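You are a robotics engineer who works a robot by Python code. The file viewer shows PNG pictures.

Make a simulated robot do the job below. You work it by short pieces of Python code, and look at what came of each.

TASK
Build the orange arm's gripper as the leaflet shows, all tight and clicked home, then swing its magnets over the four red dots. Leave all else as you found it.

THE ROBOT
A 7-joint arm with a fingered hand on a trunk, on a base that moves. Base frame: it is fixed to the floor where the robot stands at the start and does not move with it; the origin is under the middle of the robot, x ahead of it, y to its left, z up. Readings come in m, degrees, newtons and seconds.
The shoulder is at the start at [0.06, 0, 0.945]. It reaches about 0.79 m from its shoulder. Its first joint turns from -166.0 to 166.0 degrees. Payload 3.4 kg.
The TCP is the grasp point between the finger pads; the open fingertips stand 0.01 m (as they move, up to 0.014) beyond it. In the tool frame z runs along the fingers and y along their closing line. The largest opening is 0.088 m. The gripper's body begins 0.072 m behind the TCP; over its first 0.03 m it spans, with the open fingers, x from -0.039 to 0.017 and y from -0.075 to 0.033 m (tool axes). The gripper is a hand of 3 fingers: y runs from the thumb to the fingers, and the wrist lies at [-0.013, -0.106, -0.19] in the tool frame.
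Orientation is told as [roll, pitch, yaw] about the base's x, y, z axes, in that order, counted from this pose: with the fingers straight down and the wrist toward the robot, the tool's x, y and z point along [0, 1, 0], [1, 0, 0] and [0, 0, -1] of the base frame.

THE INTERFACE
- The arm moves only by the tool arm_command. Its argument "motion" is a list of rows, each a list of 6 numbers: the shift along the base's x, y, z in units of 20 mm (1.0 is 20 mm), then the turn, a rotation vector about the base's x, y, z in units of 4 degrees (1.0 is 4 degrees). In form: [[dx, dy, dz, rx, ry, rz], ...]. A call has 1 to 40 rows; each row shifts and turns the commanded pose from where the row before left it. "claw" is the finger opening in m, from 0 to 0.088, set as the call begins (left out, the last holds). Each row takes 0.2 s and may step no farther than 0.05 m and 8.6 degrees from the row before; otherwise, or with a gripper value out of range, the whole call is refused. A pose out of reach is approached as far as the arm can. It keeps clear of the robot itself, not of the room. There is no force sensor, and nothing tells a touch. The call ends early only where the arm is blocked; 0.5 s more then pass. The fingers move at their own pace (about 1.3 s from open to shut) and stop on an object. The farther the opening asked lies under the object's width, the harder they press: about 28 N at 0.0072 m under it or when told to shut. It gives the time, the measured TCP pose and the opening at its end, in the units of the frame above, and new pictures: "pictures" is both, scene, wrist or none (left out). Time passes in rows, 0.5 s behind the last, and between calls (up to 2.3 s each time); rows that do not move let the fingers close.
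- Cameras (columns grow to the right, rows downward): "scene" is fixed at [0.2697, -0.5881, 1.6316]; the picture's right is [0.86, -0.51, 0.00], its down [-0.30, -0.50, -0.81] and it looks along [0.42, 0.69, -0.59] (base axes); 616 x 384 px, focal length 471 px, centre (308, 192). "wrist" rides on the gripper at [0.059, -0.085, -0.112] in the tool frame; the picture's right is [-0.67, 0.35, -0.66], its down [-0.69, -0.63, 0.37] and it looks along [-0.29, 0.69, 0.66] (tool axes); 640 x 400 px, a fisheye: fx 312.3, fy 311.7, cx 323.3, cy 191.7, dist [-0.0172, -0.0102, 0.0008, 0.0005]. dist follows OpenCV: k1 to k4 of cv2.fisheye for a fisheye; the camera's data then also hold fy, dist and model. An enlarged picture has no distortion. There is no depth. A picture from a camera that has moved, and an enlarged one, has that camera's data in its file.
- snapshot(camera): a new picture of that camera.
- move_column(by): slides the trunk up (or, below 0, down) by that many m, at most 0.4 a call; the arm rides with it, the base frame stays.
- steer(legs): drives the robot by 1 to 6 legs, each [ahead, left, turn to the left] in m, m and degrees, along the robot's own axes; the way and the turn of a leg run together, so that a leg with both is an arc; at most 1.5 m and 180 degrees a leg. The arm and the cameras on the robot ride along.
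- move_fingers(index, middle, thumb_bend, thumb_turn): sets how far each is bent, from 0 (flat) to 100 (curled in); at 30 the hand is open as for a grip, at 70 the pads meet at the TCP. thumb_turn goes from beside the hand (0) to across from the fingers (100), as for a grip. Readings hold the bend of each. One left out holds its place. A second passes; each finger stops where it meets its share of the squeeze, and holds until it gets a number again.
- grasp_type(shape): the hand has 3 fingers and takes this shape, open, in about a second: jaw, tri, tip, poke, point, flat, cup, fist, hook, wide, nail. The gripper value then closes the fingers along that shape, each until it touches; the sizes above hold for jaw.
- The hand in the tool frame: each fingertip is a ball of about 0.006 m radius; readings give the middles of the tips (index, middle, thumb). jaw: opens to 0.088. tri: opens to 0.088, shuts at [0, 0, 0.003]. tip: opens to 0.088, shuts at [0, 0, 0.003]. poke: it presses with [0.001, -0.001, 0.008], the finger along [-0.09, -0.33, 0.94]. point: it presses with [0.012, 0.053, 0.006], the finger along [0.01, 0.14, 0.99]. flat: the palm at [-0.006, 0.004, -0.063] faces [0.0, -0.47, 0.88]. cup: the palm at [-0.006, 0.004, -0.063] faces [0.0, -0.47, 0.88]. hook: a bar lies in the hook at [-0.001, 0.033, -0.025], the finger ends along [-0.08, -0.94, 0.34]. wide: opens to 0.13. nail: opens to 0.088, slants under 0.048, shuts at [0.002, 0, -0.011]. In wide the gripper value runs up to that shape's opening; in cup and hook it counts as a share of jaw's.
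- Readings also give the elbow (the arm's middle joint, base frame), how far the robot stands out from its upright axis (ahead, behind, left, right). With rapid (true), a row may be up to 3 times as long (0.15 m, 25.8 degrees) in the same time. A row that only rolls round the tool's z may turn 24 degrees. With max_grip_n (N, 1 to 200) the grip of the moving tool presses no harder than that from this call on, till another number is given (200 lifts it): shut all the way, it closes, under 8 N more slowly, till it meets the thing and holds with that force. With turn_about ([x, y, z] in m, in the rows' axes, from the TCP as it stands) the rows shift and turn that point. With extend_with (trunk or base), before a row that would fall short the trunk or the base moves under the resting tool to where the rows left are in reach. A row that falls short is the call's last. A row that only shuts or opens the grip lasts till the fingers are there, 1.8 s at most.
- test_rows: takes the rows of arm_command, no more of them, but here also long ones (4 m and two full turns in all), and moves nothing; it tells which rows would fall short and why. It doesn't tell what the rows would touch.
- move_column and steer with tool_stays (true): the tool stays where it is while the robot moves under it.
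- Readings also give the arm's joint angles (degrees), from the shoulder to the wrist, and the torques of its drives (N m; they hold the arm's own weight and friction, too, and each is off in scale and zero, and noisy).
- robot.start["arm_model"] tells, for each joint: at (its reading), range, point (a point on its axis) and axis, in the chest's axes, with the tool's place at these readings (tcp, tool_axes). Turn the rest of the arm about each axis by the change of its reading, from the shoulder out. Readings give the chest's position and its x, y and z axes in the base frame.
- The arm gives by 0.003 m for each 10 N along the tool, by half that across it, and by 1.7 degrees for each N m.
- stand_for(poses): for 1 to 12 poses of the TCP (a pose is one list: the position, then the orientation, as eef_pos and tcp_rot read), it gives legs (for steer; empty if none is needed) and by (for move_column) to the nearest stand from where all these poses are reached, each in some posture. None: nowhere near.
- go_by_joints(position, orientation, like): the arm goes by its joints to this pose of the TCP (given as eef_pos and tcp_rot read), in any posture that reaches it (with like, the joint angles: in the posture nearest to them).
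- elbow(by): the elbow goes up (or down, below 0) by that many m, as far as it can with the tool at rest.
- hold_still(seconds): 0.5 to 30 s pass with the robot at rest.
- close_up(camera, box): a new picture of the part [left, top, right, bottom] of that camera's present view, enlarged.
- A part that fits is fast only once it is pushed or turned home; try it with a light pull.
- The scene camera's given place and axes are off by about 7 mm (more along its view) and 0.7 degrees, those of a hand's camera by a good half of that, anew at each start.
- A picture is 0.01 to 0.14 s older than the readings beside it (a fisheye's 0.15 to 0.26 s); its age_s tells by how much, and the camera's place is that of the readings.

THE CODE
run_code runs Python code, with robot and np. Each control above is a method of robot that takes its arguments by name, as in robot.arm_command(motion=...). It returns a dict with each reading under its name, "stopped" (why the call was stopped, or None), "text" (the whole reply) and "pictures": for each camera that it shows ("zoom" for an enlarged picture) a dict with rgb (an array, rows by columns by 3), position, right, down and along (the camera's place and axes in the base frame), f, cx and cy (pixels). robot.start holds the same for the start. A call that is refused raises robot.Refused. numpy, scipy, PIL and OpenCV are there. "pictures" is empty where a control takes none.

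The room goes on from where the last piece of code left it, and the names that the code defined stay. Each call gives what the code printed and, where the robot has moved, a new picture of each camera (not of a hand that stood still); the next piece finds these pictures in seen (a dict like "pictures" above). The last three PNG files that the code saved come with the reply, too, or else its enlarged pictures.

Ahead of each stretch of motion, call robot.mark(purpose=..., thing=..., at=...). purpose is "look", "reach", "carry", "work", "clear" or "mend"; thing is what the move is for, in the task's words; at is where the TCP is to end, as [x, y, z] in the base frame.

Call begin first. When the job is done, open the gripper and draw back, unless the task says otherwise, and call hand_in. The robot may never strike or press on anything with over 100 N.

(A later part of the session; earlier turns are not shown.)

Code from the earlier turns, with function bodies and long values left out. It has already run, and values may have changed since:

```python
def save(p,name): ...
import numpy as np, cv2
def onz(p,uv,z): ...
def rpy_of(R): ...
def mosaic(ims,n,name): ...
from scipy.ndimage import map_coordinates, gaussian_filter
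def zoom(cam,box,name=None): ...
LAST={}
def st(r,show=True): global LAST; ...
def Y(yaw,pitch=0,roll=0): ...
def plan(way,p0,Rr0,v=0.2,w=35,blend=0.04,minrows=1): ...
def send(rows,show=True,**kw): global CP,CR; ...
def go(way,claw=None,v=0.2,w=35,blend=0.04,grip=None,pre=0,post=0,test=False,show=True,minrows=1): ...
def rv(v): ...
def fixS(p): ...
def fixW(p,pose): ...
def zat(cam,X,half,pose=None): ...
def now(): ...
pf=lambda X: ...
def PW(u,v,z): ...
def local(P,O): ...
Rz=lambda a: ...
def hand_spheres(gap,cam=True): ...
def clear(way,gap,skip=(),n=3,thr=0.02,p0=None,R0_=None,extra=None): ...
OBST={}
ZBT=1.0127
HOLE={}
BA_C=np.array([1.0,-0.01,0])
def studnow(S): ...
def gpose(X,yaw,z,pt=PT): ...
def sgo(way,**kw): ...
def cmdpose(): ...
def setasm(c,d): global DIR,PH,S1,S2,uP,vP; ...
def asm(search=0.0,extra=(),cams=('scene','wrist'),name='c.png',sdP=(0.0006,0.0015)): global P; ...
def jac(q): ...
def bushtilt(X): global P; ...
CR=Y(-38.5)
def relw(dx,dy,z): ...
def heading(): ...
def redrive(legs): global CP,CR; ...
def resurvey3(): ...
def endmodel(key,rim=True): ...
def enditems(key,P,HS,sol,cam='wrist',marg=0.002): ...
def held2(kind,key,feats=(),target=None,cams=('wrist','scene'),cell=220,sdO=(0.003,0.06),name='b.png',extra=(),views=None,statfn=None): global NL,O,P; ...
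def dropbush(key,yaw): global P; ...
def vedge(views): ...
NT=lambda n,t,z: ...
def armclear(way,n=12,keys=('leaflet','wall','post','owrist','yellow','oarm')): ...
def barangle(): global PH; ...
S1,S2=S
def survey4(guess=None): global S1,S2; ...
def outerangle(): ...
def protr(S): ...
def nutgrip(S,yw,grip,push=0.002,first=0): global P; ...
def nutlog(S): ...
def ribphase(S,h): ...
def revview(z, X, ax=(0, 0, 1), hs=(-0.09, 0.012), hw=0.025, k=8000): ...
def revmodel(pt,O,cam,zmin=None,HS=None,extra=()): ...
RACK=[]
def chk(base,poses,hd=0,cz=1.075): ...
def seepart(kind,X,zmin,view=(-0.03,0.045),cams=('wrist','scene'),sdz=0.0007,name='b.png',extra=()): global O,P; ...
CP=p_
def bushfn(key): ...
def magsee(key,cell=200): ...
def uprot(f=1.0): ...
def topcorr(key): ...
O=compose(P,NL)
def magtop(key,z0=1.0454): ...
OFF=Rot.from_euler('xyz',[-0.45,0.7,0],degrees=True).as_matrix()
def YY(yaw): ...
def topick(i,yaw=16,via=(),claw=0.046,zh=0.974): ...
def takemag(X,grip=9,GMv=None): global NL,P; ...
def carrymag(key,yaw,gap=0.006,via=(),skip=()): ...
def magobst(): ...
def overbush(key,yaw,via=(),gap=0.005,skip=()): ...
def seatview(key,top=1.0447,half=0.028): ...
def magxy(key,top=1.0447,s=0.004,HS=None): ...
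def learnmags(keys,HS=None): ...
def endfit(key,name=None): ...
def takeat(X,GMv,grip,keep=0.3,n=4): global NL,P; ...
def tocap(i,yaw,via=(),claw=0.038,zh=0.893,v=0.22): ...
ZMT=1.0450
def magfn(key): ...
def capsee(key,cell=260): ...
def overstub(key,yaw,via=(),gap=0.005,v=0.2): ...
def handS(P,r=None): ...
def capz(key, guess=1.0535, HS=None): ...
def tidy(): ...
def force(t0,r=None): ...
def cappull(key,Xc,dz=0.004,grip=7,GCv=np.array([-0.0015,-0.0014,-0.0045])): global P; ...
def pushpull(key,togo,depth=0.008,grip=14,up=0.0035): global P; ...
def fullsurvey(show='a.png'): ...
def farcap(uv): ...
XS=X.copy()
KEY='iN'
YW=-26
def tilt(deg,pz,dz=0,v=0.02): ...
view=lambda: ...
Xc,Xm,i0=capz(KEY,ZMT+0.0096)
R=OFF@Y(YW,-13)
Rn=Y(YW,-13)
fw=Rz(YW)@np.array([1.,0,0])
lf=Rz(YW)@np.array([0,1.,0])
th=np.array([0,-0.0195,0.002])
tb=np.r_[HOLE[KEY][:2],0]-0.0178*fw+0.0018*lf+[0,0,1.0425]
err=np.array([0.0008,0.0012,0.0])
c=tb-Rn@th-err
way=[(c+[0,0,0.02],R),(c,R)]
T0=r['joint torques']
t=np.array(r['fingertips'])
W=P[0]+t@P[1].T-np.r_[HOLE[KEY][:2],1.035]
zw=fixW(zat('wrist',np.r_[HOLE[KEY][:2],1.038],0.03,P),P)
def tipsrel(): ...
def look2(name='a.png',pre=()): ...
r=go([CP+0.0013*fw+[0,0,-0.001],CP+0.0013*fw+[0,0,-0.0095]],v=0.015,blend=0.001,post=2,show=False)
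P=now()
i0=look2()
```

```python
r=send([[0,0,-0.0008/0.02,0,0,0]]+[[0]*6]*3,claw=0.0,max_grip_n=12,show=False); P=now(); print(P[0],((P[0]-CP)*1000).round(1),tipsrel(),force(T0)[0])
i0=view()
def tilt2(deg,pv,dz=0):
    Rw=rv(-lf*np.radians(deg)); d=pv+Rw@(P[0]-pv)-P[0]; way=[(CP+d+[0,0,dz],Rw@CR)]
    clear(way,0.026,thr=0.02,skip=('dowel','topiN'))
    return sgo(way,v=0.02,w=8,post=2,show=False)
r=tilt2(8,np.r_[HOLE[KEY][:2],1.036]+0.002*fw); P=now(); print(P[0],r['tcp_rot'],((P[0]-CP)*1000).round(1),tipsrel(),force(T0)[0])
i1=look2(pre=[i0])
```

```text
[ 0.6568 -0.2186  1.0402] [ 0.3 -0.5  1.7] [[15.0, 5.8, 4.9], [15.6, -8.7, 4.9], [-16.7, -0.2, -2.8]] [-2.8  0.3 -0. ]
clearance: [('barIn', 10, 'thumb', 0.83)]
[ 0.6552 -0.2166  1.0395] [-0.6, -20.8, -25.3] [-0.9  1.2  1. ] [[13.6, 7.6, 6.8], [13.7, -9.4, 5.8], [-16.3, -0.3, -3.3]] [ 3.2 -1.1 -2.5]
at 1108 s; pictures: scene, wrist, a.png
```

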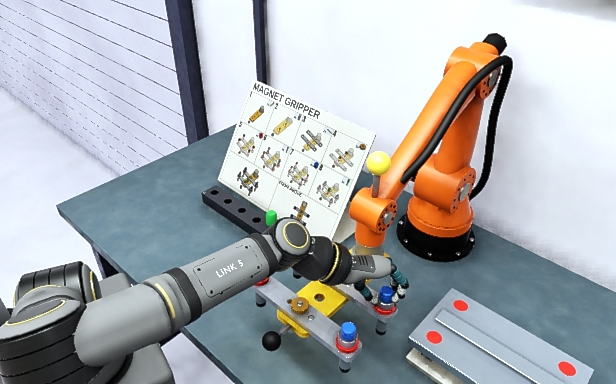

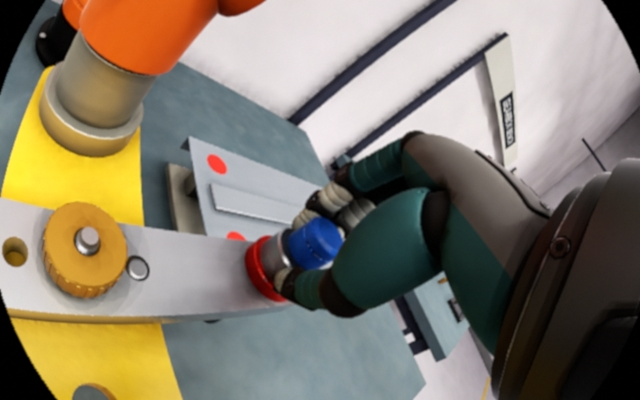

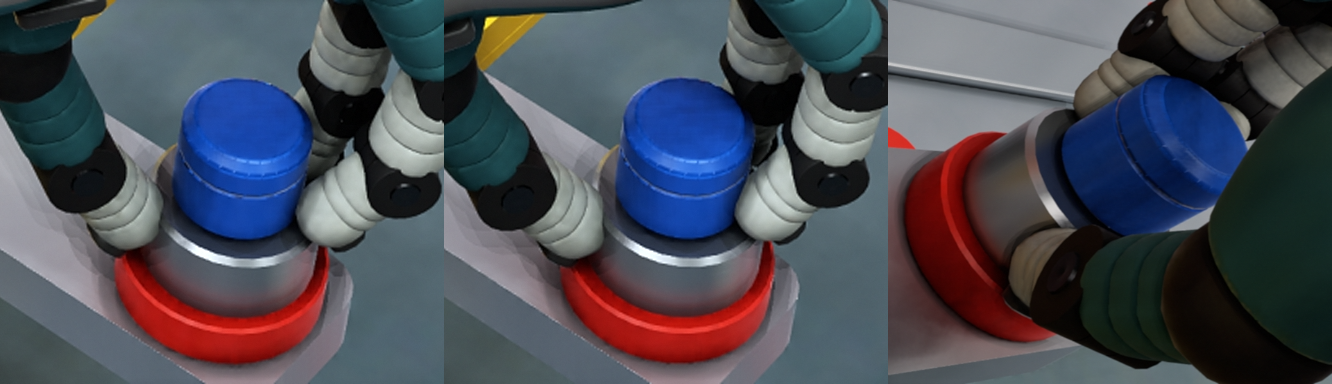

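```python
r=tilt2(9,np.r_[HOLE[KEY][:2],1.032]-0.015*fw); P=now(); print(P[0],r['tcp_rot'],((P[0]-CP)*1000).round(1),tipsrel(),force(T0)[0],r['joint torques'])
i2=look2(pre=[i1])
```

```text
clearance: [('barIn', 10, 'thumb', 0.86)]
[ 0.6525 -0.2154  1.042 ] [-1.0, -29.8, -25.1] [-2.3  1.8  1.2] [[10.1, 6.1, 10.4], [10.4, -7.4, 10.2], [-17.7, 0.8, -3.9]] [ 0.7 -0.1  0.5] [-0.4, 5.56, 5.57, -3.34, -0.92, -0.24, 0.13]
at 1110 s; pictures: scene, wrist, a.png
```

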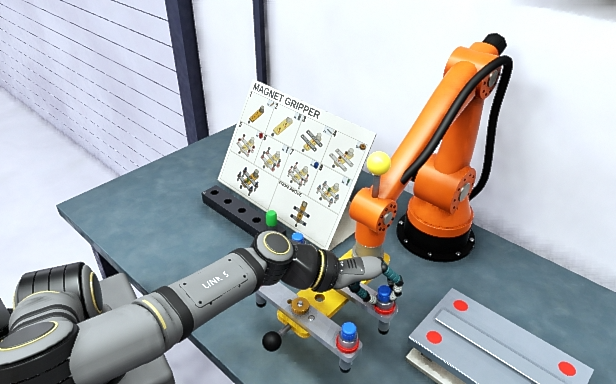

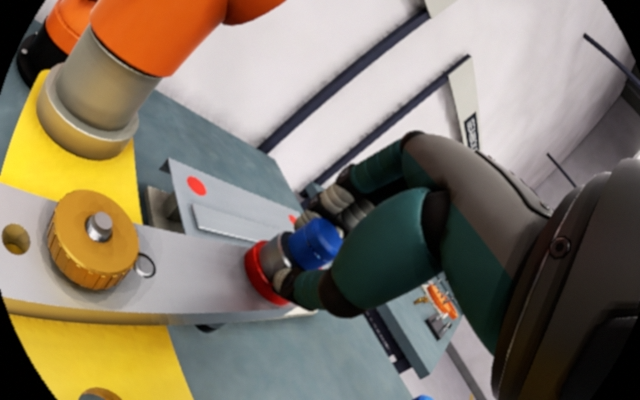

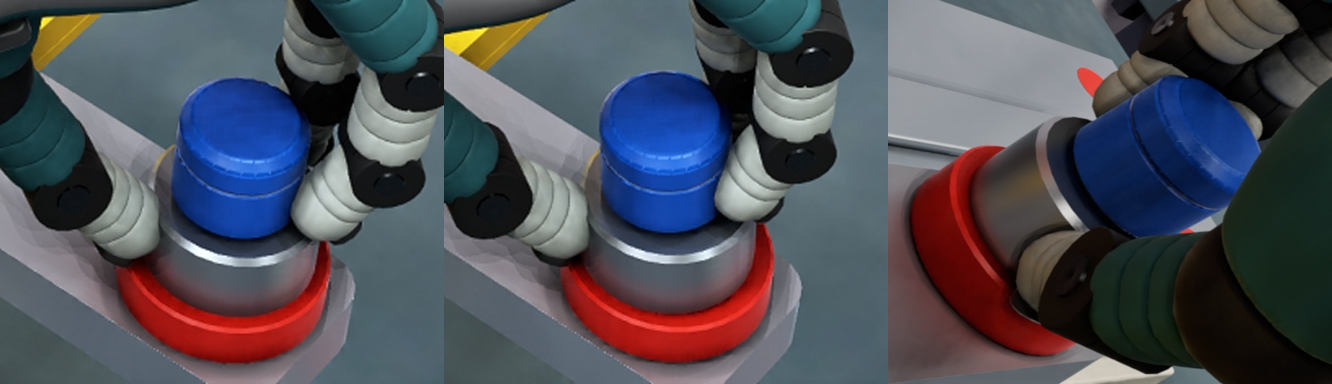

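```python
r=send([[0]*6]*3,claw=0.04,show=False)
fd=np.array([0.01,0.14,0.99]); TIP=np.array([0.012,0.053,0.006]); YP=-20
Rn=Y(YP,8); print(Rn@fd)
c=np.r_[HOLE[KEY][:2],ZMT+0.0096]+[0,0,0.030]-Rn@TIP-np.array([0.0008,0.001,0])
way=[(CP+[0,0,0.035]-0.004*fw,OFF@Y(YW,-22)),(np.r_[(CP[:2]+c[:2])/2,1.095],OFF@Y(-23,-5)),(c,OFF@Rn)]
print(c); clear(way,0.04,thr=0.03,skip=('dowel',)); armclear(way)
r=sgo(way,v=0.07,w=25,blend=0.01,post=1,show=False)
r=robot.grasp_type(shape='point'); st(r,False); r=send([[0]*6]*3,show=False); P=now(); print(P[0],r['tcp_rot'],r['fingertips'],r['joint torques']); T0=r['joint torques']
SHR=0.001; Xc,Xm,i0=capz(KEY,ZMT+0.0096); tidy(); z=fixS(zat('scene',Xc+[0,0,0.015],0.06)); save(z,'a.png')
```

```text
[ 0.0042  0.0091 -0.9998]
[ 0.6013 -0.2122  1.0979]
clearance: [('topiN', -3, 'thumb', 0.0), ('barIn', 10, 'thumb', 0.0)]
arm clearance {} q end [-86. -58. -75.  93. -71.  77.  29.] elbow [ 0.224 -0.215  1.222]
[ 0.6013 -0.2125  1.0976] [-0.2, 7.8, -19.6] [[0.0112, 0.0532, -0.0001], [-0.0083, -0.006, -0.0476], [0.0154, 0.0259, -0.0234]] [-0.1, 6.97, 5.01, -2.94, -0.11, -0.34, -0.02]
  magnet moved [-0.1  -0.33] cap top over stub top 11.38 cap xy [ 0.23 -0.23]
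at 1119 s; pictures: scene, wrist, a.png
```

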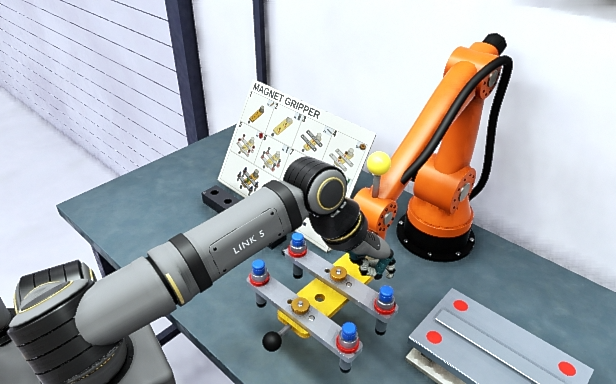

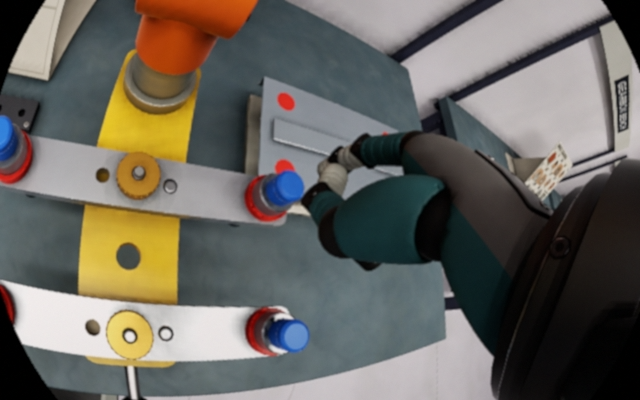

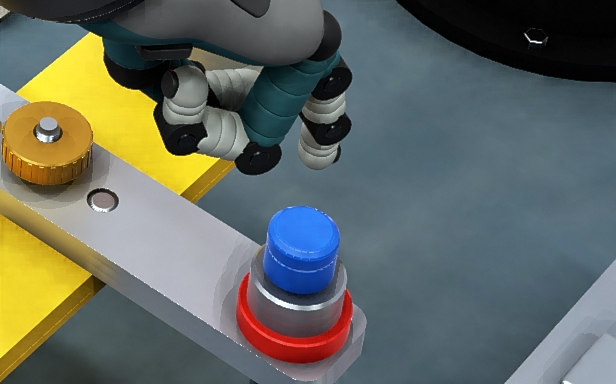

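```python
HOLE[KEY]=np.r_[Xm[:2],ZBT]
Xc,Xm,i0=capz(KEY,ZMT+0.0114); tidy()
zs=fixS(zat('scene',Xm-[0,0,0.004],0.02)); zw=fixW(zat('wrist',Xm-[0,0,0.004],0.026,P),P)
mosaic([revview(z,Xm,hs=(-0.045,0.026),hw=0.022,k=11000) for z in (zs,zw)],2,'a.png')
SHR=0.0028; NL=local(P,(Xc,np.eye(3))); e=capsee(KEY,cell=330)
```

```text
magnet moved [ 0.54 -1.39] cap top over stub top 12.30 cap xy [-0.2   0.21]
 joint dP [-0.13  0.01  0.71] dO [ 0.08 -0.11  0.18] [ 0.3  0.7 -1.9] res [0.09, 0.13, 0.21]
 pre [-1.3  0.5  0.1] top [ 0.6556 -0.2185  1.056 ] tilt [ 0.6 -0.2] in tool [12.9 59.1 35.7] err [-0.5 -0.4  1.6]
 bottom rel target mm [ 0.76 -0.53 -6.97]
at 1119 s; pictures: a.png, b.png
```

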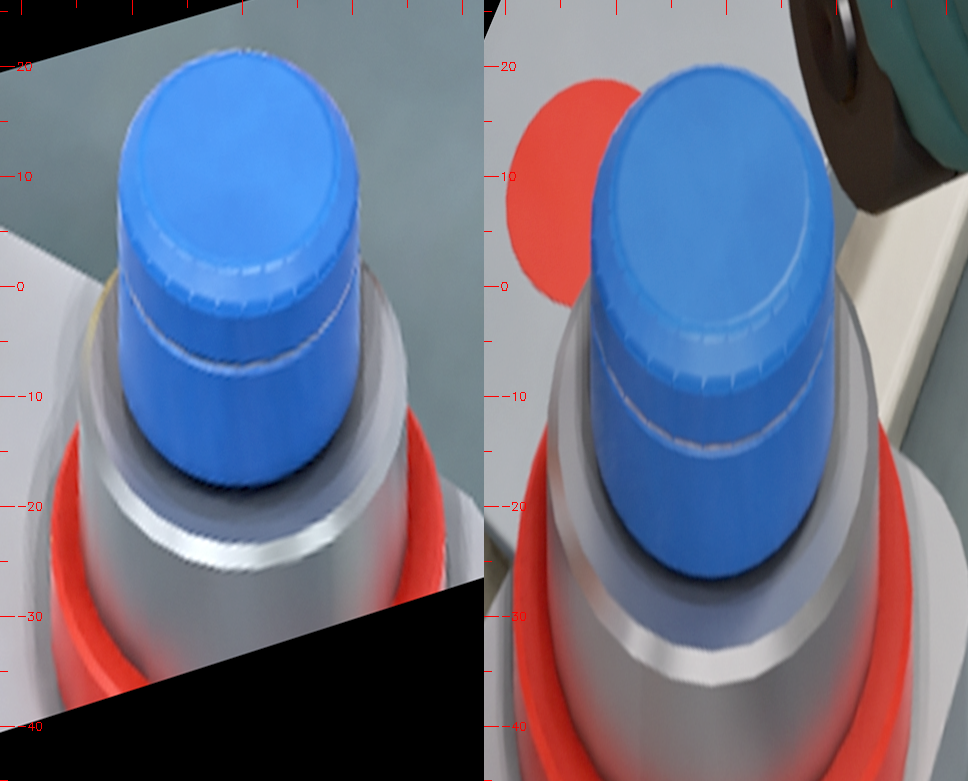

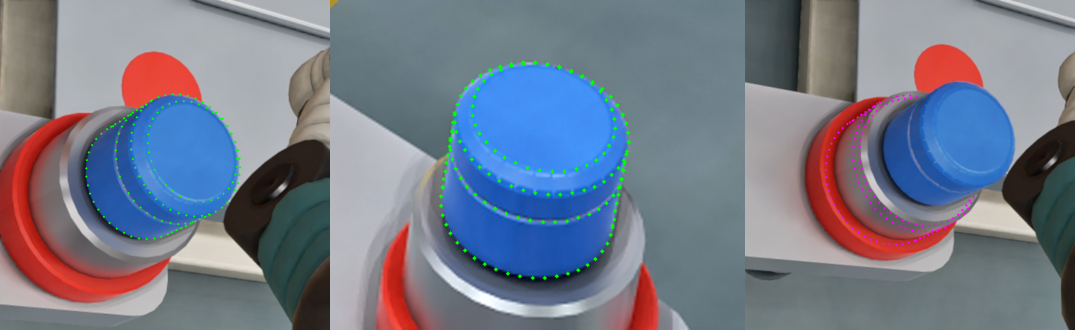

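```python
asm(search=0.004); survey4()
SHR=0.001
Xc,Xm,i0=capz(KEY,ZMT+0.0096); HOLE[KEY]=np.r_[Xm[:2],ZBT]; Xc,Xm,i0=capz(KEY,ZMT+0.0096); HOLE[KEY]=np.r_[Xm[:2],ZBT]; print((pf(Xm)*1000).round(1))
im=endfit(KEY); tidy()
zs=fixS(zat('scene',HOLE[KEY]+[0,0,0.008],0.03)); zw=fixW(zat('wrist',HOLE[KEY]+[0,0,0.008],0.032,P),P)
mosaic([zs['rgb'][:,86:530],cv2.resize(zw['rgb'],(444,384))],2,'a.png')
```

```text
asm PH [ 0.5787 -0.1373] DIR 16.42 moved mm [ 0.33 -1.05] deg 0.17 n 7 7
 PH [ 0.5786 -0.1374] DIR 16.41 len 99.9 moved [-0.  -0.1]
  magnet moved [0.64 0.05] cap top over stub top 9.59 cap xy [-0.21  0.22]
  magnet moved [-0.07 -0.11] cap top over stub top 9.62 cap xy [-0.22  0.23]
[  52.3  -99.3 1045. ]
iN bar end [ 51.3 -97.2] bush foot [ 52.5 -99.6] magnet [ 52.3 -99.3]
at 1119 s; pictures: c.png, a.png
```

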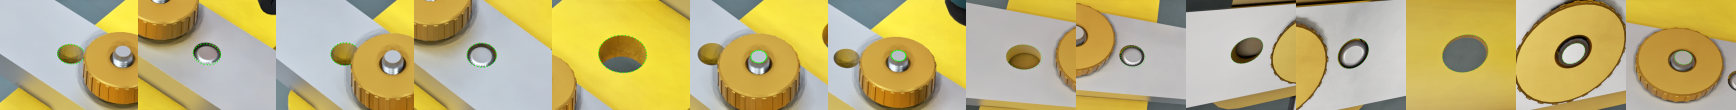

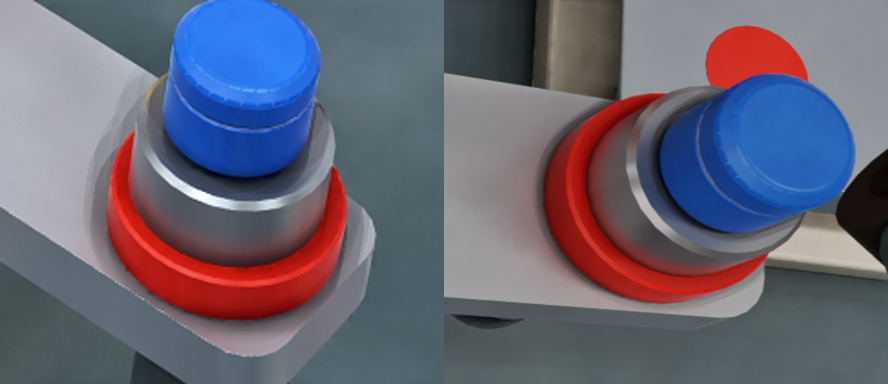

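```python
SHR=0.0028; NL=local(P,(Xc,np.eye(3))); e=capsee(KEY); Xc=O[0].copy()
ball=P[0]+P[1]@np.array(LAST['fingertips'][0]); d=Xc+[0,0,0.0062]-ball; print(d)
robot.mark(purpose='mend',thing='cap',at=(CP+d).tolist())
r=sgo([CP+[d[0]*0.8,d[1]*0.8,-0.012],CP+[d[0]*0.8,d[1]*0.8,d[2]+0.002]],v=0.05,blend=0.003,show=False); ZC0=CP[2]-0.002
r=go([np.r_[CP[:2],ZC0-0.013]],v=0.02,post=2,show=False); P=now()
def plog():
    ball=P[0]+P[1]@np.array(LAST['fingertips'][0]); print(' err',((P[0]-CP)*1000).round(1),'ball-cap',((ball-Xc)*1000).round(1),LAST['fingertips'][0],force(T0)[0],LAST['joint torques'],LAST['stopped'])
plog(); SHR=0.001; _,Xm,i1=capz(KEY,ZMT+0.0096); tidy(); z=fixS(zat('scene',Xc+[0,0,0.015],0.06)); mosaic([i1,z['rgb'][:,86:530]],2,'a.png')
```

```text
joint dP [-0.13  0.03  0.16] dO [-0.05 -0.02  0.01] [-0.1  0.1 -1.3] res [0.09, 0.09, 0.03]
 pre [0.8 0.6 0.1] top [ 0.6566 -0.2173  1.0545] tilt [0.2 1.1] in tool [13.2 58.7 35.6] err [ 0.7  0.3 -0. ]
 bottom rel target mm [-0.31  0.14 -8.46]
[ 0.0011  0.0016 -0.0299]
 err [-0.6  0.7  8.3] ball-cap [-0.5 -0.6  3.1] [0.011, 0.0542, 0.0001] [  0.7   1.3 -16.4] [-0.87, 4.33, -0.52, 1.03, 0.42, 0.82, -0.1] None
  magnet moved [0.97 0.09] cap top over stub top 8.63 cap xy [ 0.04 -0.04]
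at 1122 s; pictures: scene, wrist, b.png, a.png
```

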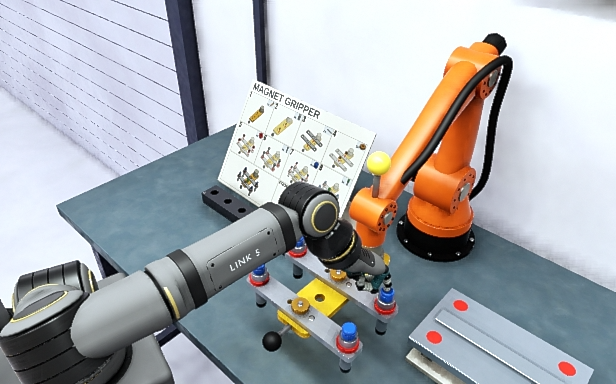

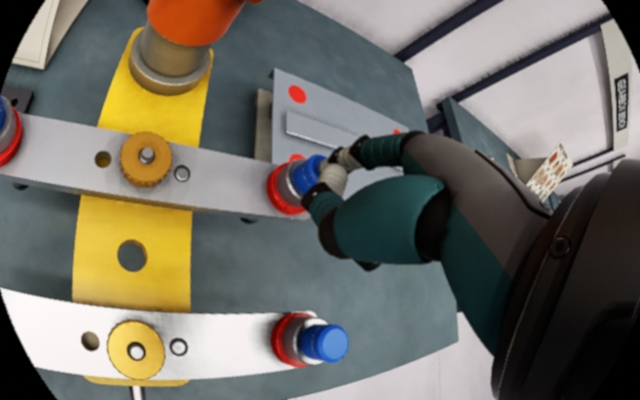

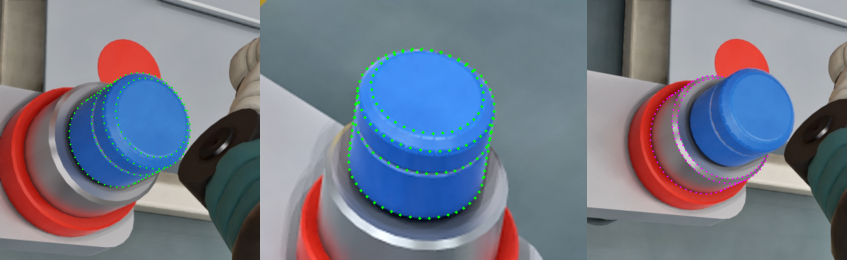

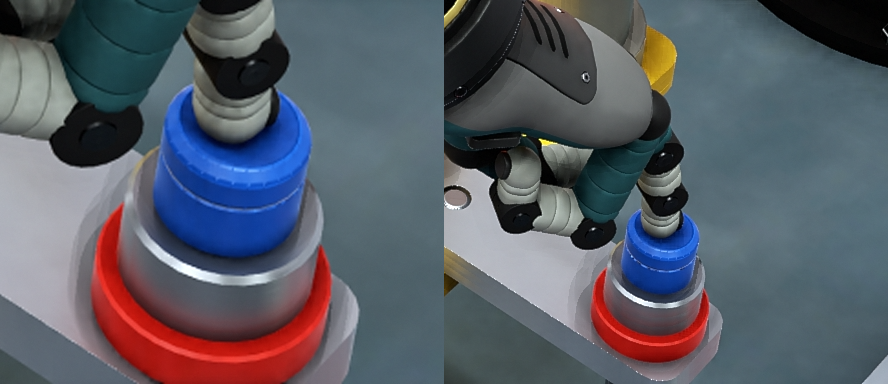

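```python
r=go([CP+[0,0,-0.003]],v=0.015,post=1,show=False); P=now(); plog()
c,R=gpose(Xm,-20,1.082,np.array([-0.0015,-0.0014,0])); R=YY(-20)
r=sgo([CP+[0,0,0.036],(c,R)],v=0.07,w=20,blend=0.01,show=False)
r=robot.grasp_type(shape='jaw'); st(r,False)
r=sgo([CP+[0,0,-0.014]],claw=0.036,v=0.02,post=3,show=False); P=now(); print(P[0],r['fingertips'])
HOLE[KEY]=np.r_[Xm[:2],ZBT]; Xc,Xm,im3=capz(KEY,ZMT+0.0086); HOLE[KEY]=np.r_[Xm[:2],ZBT]
SHR=0.0028; NL=local(P,(Xc,np.eye(3))); e=capsee(KEY); Xc=O[0].copy()
i0,i1=cappull(KEY,Xc); mosaic([im3,i0,i1],3,'a.png'); tidy()
```

```text
err [-0.   0.2 10.4] ball-cap [-0.8 -0.8  3.8] [0.011, 0.0531, -0.0008] [  1.4   2.5 -22.3] [-1.64, 3.3, -2.32, 2.59, 0.82, 1.28, -0.21] None
[ 0.6586 -0.2151  1.0676] [[0.0049, 0.0244, 0.0028], [-0.0089, 0.0241, 0.0028], [0.0002, -0.0251, 0.0015]]
  magnet moved [-0.06  0.21] cap top over stub top 8.25 cap xy [0.   0.01]
 joint dP [-0.04  0.05  0.12] dO [-0.03 -0.04  0.07] [ 0.1 -0.2 -2.2] res [0.08, 0.12, 0.03]
 pre [ 0.8 -0.3  0.2] top [ 0.6578 -0.2176  1.0532] tilt [ 0.3 -0.1] in tool [-2.5 -0.6 14.9] err [0.7 1.2 0.1]
 bottom rel target mm [-0.01 -0.02 -9.78]
 gripped [ 0.6591 -0.2172  1.0488] [[0.005, 0.0115, 0.0034], [-0.0092, 0.012, 0.0031], [0.0005, -0.0167, 0.0033]]
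 pulled [ 0.6583 -0.2173  1.0509] [[0.0045, 0.0113, 0.0039], [-0.0088, 0.0117, 0.0018], [0.0001, -0.0166, 0.0022]] [-0.5  0.3 -1.7] [-0.14, 8.35, 6.1, -3.39, -0.27, -0.57, 0.01]
at 1133 s; pictures: scene, wrist, b.png, a.png
```

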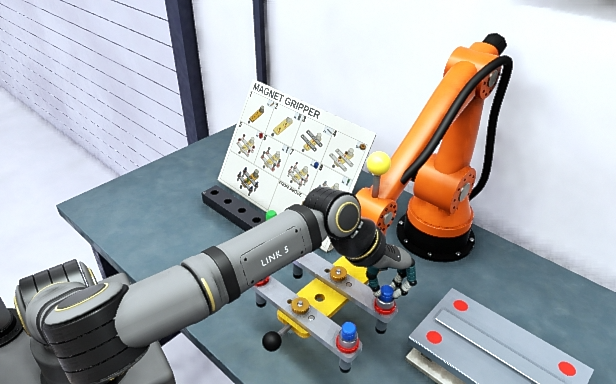

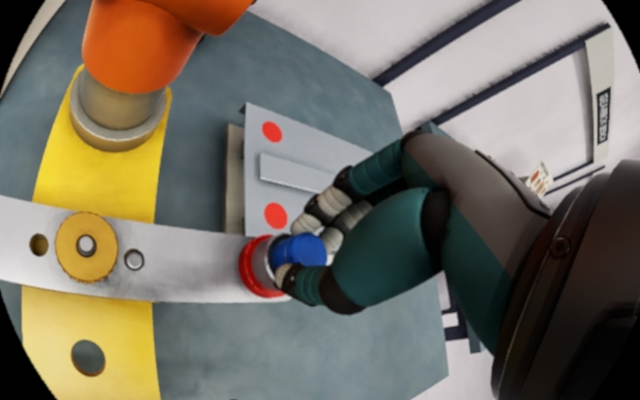

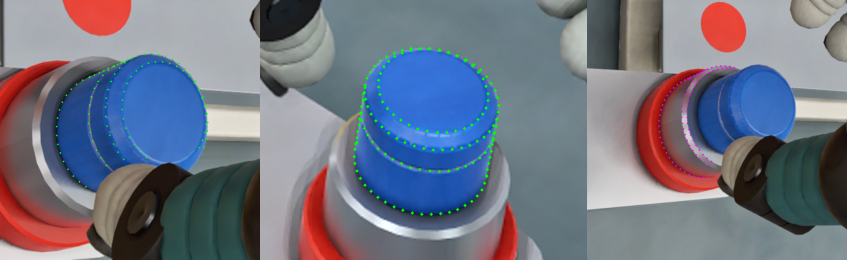

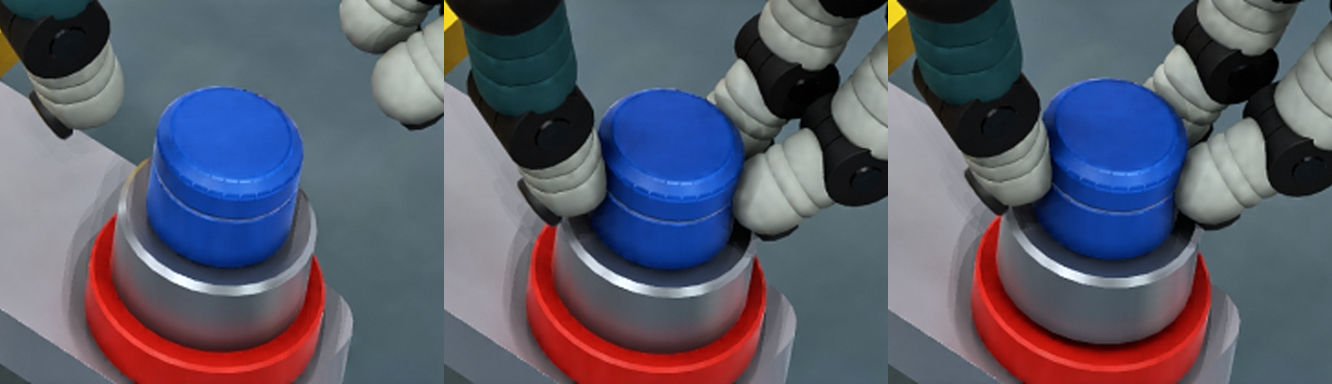

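```python
print(LAST['time_s'],LAST['eef_pos'],CP)
robot.mark(purpose='clear',thing='cap',at=(CP+[0,0,0.035]).tolist())
r=go([CP+[0,0,-0.004]],v=0.02,show=False); r=send([[0]*6]*2,claw=0.040,show=False)
DR=XS-RACK[4]
r=topick(4,yaw=-12,via=[(CP+[0,0,0.04],CR),(np.array([0.585,-0.13,1.09]),YY(-15)),(np.array([0.575,0.03,1.085]),YY(-12))],claw=0.044,zh=0.960)
SHR=0.001; X=seepart('sensor',XS,0.893,view=(-0.026,0.04),sdz=0.001)
fullsurvey()
def gaps(name='c.png'):
    ims=[]
    for k in ('iF','oF','iN','oN'):
        X_=np.r_[HOLE[k][:2],ZMT]; zs=fixS(zat('scene',X_-[0,0,0.006],0.019)); d=X_-[0,0,0.01]-zs['position']; te=-d[2]/np.hypot(*d[:2])
        im=revview(zs,X_,hs=(-0.036,-0.004),hw=0.016,k=14000); ims.append(im[::2,::2])
        g=im[:,224-14:224+14].astype(float).mean(1); hs=-4-np.arange(len(g))/14.
        b=g[:,2]-g[:,0]; i1=np.nonzero(b>(b[100:150].mean()+30)/2)[0].max(); dg=np.gradient(gaussian_filter(g.mean(1),2)); i2=i1+20+np.argmax(dg[i1+20:i1+90])
        print(k,'gap %.2f (0.75 = flush)'%(hs[i1]-hs[i2]-3*te*1.03))
    mosaic(ims,4,name)
gaps()
```

```text
1132.6 [0.6591, -0.2177, 1.0502] [ 0.6588 -0.2176  1.0526]
clearance: [('topoN', -21, 'palm', 0.98), ('nuts', -12, 'thumb', 0.77), ('barOut', -12, 'thumb', 0.86), ('studs', -5, 'thumb', 0.76), ('topiF', -1, 'index', 0.57), ('plate', 5, 'thumb', 0.83), ('topiN', 9, 'thumb', 0.0), ('barIn', 17, 'index', 0.74)]
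arm clearance {} q end [-67. -69. -86. 117. -84.  50.  24.] elbow [ 0.146 -0.236  1.174]
STOPPED stopped in row 18: the arm was blocked; the commanded pose is now the measured one
Traceback (most recent call last):
  File "code387", line 5, in <module>
    r=topick(4,yaw=-12,via=[(CP+[0,0,0.04],CR),(np.array([0.585,-0.13,1.09]),YY(-15)),(np.array([0.575,0.03,1.085]),YY(-12))],claw=0.044,zh=0.960)
  File "code296", line 13, in topick
    return sgo(way,claw=claw,v=0.2,w=40,blend=0.025,post=2,show=False)
  File "code163", line 13, in sgo
    assert not r['stopped'] and np.linalg.norm(np.array(r['eef_pos'])-CP)<0.012, r['text'][:300]
           ^^^^^^^^^^^^^^^^^^^^^^^^^^^^^^^^^^^^^^^^^^^^^^^^^^^^^^^^^^^^^^^^^^^^
AssertionError: time_s: 1139.3
eef_pos: [0.5646, -0.2192, 1.0217]
tcp_rot: [0.2, 0.4, -11.7]
finger_gap: 0.0399
shape: jaw
bend: [51.0, 51.0, 51.0, 100.0]
fingertips: [[0.0042, 0.0262, 0.004], [-0.0105, 0.0255, 0.0048], [0.0, -0.027, 0.0017]]
joint angles: [-67.3, -64.7, -76.9, 115.6, -75.5, 55.8, 24.1]
joint torqu
at 1139 s; pictures: scene, wrist
```

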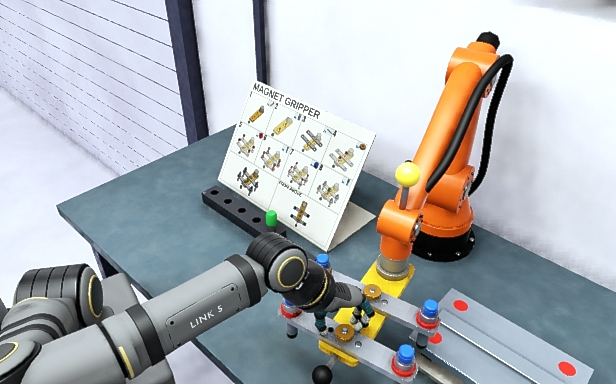

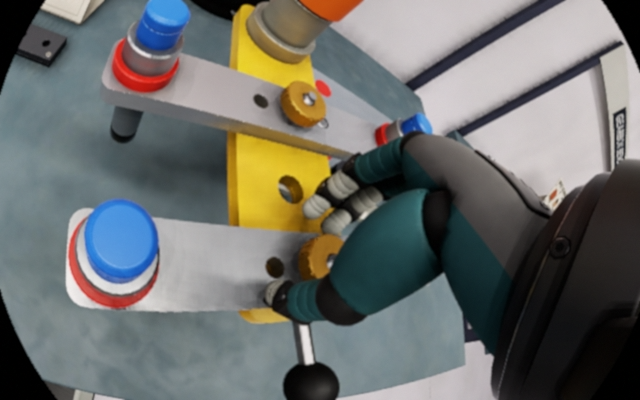

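```python
print(XS); print(LAST['text'])
P=now(); z=fixS(zoom('scene',(262,235,500,384))); save(z,'a.png')
zw=fixW(zoom('wrist',(200,150,400,350)),P); save(zw,'b.png')
```

```text
[ 0.5602 -0.2452  1.045 ]
time_s: 1139.3
eef_pos: [0.5646, -0.2192, 1.0217]
tcp_rot: [0.2, 0.4, -11.7]
finger_gap: 0.0399
shape: jaw
bend: [51.0, 51.0, 51.0, 100.0]
fingertips: [[0.0042, 0.0262, 0.004], [-0.0105, 0.0255, 0.0048], [0.0, -0.027, 0.0017]]
joint angles: [-67.3, -64.7, -76.9, 115.6, -75.5, 55.8, 24.1]
joint torques: [0.03, 6.31, 3.2, -2.06, -0.19, 0.09, -0.14]
elbow: [0.148, -0.2264, 1.1975]
joints allow a turn about the tool's z of: [160.0, -120.0]
trunk travel left (down, up): [-0.551, 0.039]
robot x, y, heading: [0.1361, 0.0007, 2.3]
stands out: [0.47, 0.279, 0.273, 0.304]
chest position: [0.1369, 0.0009, 1.0774]
chest axes: [[0.9992, 0.0399, 0.001], [-0.0399, 0.9992, -0.0002], [-0.001, 0.0002, 1.0]]
stopped in row 18: the arm was blocked; the commanded pose is now the measured one
at 1139 s; pictures: a.png, b.png
```

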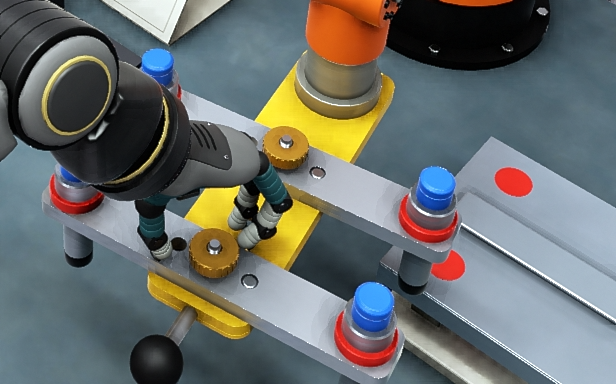

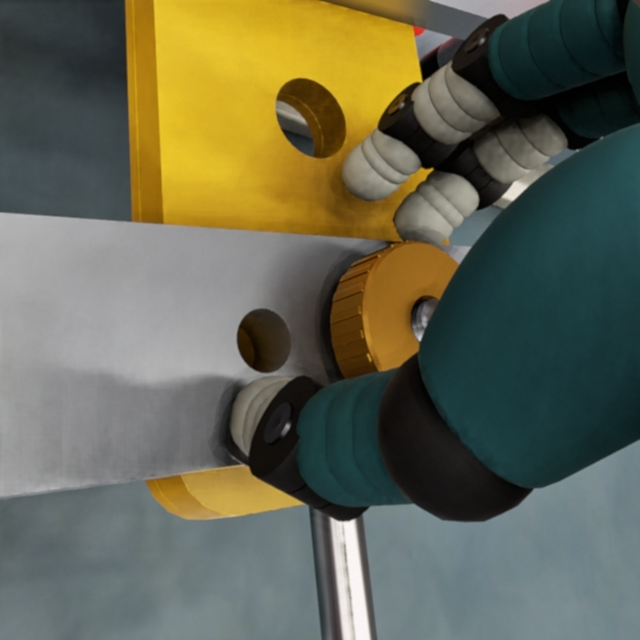

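```python
p_,_=cmdpose(); print(p_,CP,rpy_of(CR)); CP=p_; OFF=np.eye(3)
robot.mark(purpose='mend',thing='gripper assembly',at=(CP+[0,0,0.075]).tolist())
r=sgo([CP+[0,0,0.02],CP+[0,0,0.075]],v=0.08,blend=0.005,post=2,show=False); P=now(); print(P[0],((P[0]-CP)*1000).round(1),r['tcp_rot'])
s=fixS(robot.snapshot(camera='scene')['pictures']['scene']); w=fixW(robot.snapshot(camera='wrist')['pictures']['wrist'],P)
z=fixS(zoom('scene',(262,235,500,384))); save(z,'a.png')
```

```text
[ 0.5648 -0.2179  1.0219] [ 0.5646 -0.2192  1.0217] [  0.2   0.4 -11.7]
[ 0.5642 -0.2179  1.0972] [-0.6  0.   0.4] [0.2, 0.1, -11.6]
at 1141 s; pictures: scene, wrist, a.png
```

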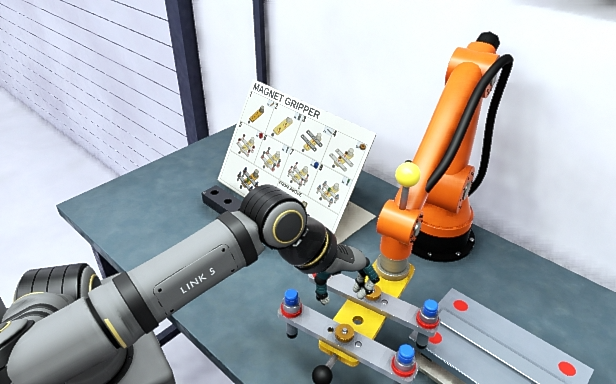

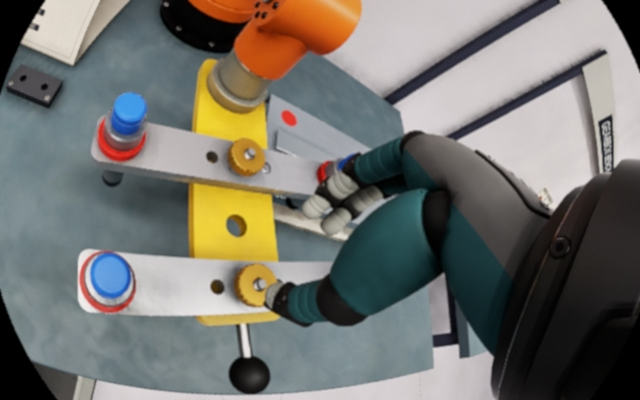

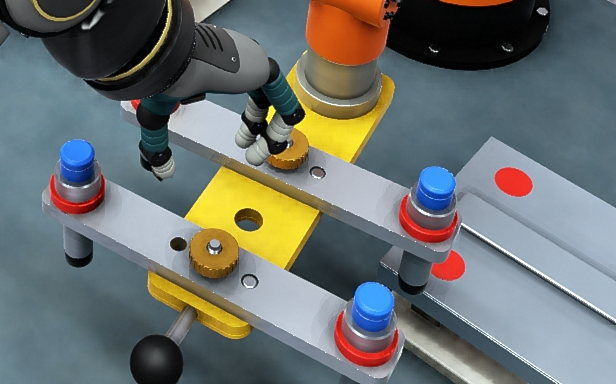

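```python
g1=onz(w,(260,284),1.0316); g2=onz(w,(248,155),1.0316); d=g2-g1; print(g1,g2,np.linalg.norm(d))
setasm((g1+g2)/2,np.degrees(np.arctan2(d[1],d[0]))); asm(search=0.004); asm()
fl=PW(.14,0,0); print('flange',fl,np.linalg.norm((fl-BA_C)[:2]),np.degrees(np.arctan2(*(fl-BA_C)[1::-1])))
import io,contextlib,re
_clear=globals().get('_clear',clear)
def clear(way,gap,skip=(),n=3,thr=0.02,p0=None,R0_=None,extra=None,minok=0.0005):
    rows,_,_=plan(way,CP if p0 is None else p0,CR if R0_ is None else R0_,0.04,10)
    p=(CP if p0 is None else np.array(p0)).copy(); R=(CR if R0_ is None else R0_).copy(); S,names=hand_spheres(gap); out={}
    if extra is not None: S=np.vstack([S,extra]); names=names+['held']*len(extra)
    for i,x in enumerate(rows):
        p=p+np.array(x[:3])*0.02; R=rv(np.radians(np.array(x[3:])*4))@R; Q=p+S[:,:3]@R.T
        for k,f_ in OBST.items():
            if k in skip or k=='dowel': continue
            d=f_(Q)-S[:,3]; j=d.argmin()
            if k not in out or d[j]<out[k][0]: out[k]=(d[j],names[j],i/len(rows))
    print('clearance:',[(k,round(float(v[0])*1000),v[1],round(v[2],2)) for k,v in sorted(out.items(),key=lambda kv:kv[1][0]) if v[0]<thr])
    assert min(v[0] for v in out.values())>minok,'path would touch something'
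XS=np.array([0.6436,0.1741,0.9472]); DR=XS-RACK[4]; print(RACK[4],DR)
c,R=gpose(XS,-12,0.960)
way=[(np.array([0.585,0.0,1.095]),YY(-12)),(np.r_[c[:2]+[0,-0.012],0.995],R),(np.r_[c[:2],0.972],R),(c,R)]
clear(way,0.044,thr=0.04); armclear(way); print(c)
```

```text
[ 0.5621 -0.2318  1.0316] [ 0.6477 -0.1867  1.0316] 0.09677675592835559
 asm PH [ 0.6078 -0.2108] DIR 26.73 moved mm [ 2.92 -1.61] deg -1.06 n 6 5
 asm PH [ 0.6079 -0.2108] DIR 26.73 moved mm [ 0. -0.] deg -0.01 n 6 6
flange [ 0.7329 -0.1479  0.    ] 0.30059198444429247 -152.6975056385621
[0.6443 0.176  0.947 ] [-0.0007 -0.0019  0.0002]
clearance: [('rack4', 13, 'thumb', 0.98), ('topiF', 31, 'middle', 0.3), ('topoF', 34, 'thumb', 0.13)]
arm clearance {} q end [-152.  -38. -113.  108.  -83.   55.   93.] elbow [ 0.365 -0.043  1.276]
[0.6445 0.1752 0.96  ]
at 1141 s; pictures: c.png
```

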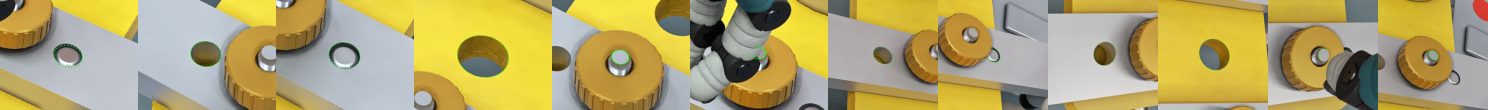

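```python
robot.mark(purpose='reach',thing='sensor',at=np.r_[c[:2],0.936].tolist())
r=sgo(way,claw=0.044,v=0.2,w=40,blend=0.025,post=2,show=False)
SHR=0.001; XS=seepart('sensor',XS,0.893,view=(-0.026,0.04),sdz=0.001).copy()
fullsurvey(); fullsurvey()
def gaps(name='c.png'):
    ims=[]
    for k in ('iF','oF','iN','oN'):
        X_=np.r_[HOLE[k][:2],ZMT]; zs=fixS(zat('scene',X_-[0,0,0.006],0.019)); d=X_-[0,0,0.01]-zs['position']; te=-d[2]/np.hypot(*d[:2])
        im=revview(zs,X_,hs=(-0.036,-0.004),hw=0.016,k=14000); ims.append(im[::2,::2])
        g=im[:,224-14:224+14].astype(float).mean(1); hs=-4-np.arange(len(g))/14.
        b=g[:,2]-g[:,0]; i1=np.nonzero(b>(b[170:200].mean()+30)/2)[0].max(); dg=np.gradient(gaussian_filter(g.mean(1),2)); i2=i1+20+np.argmax(dg[i1+20:i1+90])
        print(k,'gap %.2f (0.75 = flush)'%(hs[i1]-hs[i2]-3*te*1.03))
    mosaic(ims,4,name)
gaps(); print(protr(S1),protr(S2))
z=zat('scene',PW(-0.05,-0.015,1.015),0.035); z2=zat('scene',PW(0.05,-0.015,1.015),0.035); mosaic([z['rgb'],z2['rgb']],2,'b.png')
```

```text
joint dP [-0.17  0.34  0.16] dO [-0.04 -0.08  0.08] [-0. -0. -0.] res [0.06, 0.09]
 part [0.6433 0.1735 0.9477] vs guess [-0.3 -0.6  0.5] in tool [-0.2 -2.3 16.2] err [ 1.  -2.   3.9]
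 PH [ 0.6078 -0.2108] DIR 26.71 len 99.9 moved [-0.  0.]
  magnet moved [ 0.11 -0.09] cap top over stub top 8.00 cap xy [-0.03  0.01]
  magnet moved [ 0.19 -0.15] cap top over stub top 8.58 cap xy [-0.02  0.02]
  magnet moved [ 1.64 -0.41] cap top over stub top 8.45 cap xy [-0.02  0.03]
  magnet moved [ 0.24 -0.44] cap top over stub top 8.83 cap xy [-0.02  0.02]
{'iF': [49.2, 99.6], 'iN': [53.0, -100.2], 'oF': [-49.7, 100.2], 'oN': [-47.8, -100.1]} bar angles [1.1, 0.53]
 PH [ 0.6078 -0.2108] DIR 26.71 len 99.9 moved [-0.  0.]
  magnet moved [ 0. -0.] cap top over stub top 8.03 cap xy [-0.02  0.01]
  magnet moved [ 0. -0.] cap top over stub top 8.56 cap xy [-0.02  0.02]
  magnet moved [ 0.01 -0.01] cap top over stub top 8.38 cap xy [-0.02  0.03]
  magnet moved [ 0. -0.] cap top over stub top 8.83 cap xy [-0.02  0.02]
{'iF': [49.2, 99.6], 'iN': [53.0, -100.2], 'oF': [-49.7, 100.2], 'oN': [-47.8, -100.1]} bar angles [1.11, 0.53]
iF gap 0.65 (0.75 = flush)
oF gap 0.71 (0.75 = flush)
iN gap 0.71 (0.75 = flush)
oN gap 0.78 (0.75 = flush)
([4.72, 5.16, 4.6], array([ 0.5633, -0.2333,  1.0316])) ([4.77, 5.1, 4.58], array([ 0.6525, -0.1884,  1.0316]))
at 1145 s; pictures: scene, wrist, a.png, c.png, b.png
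```

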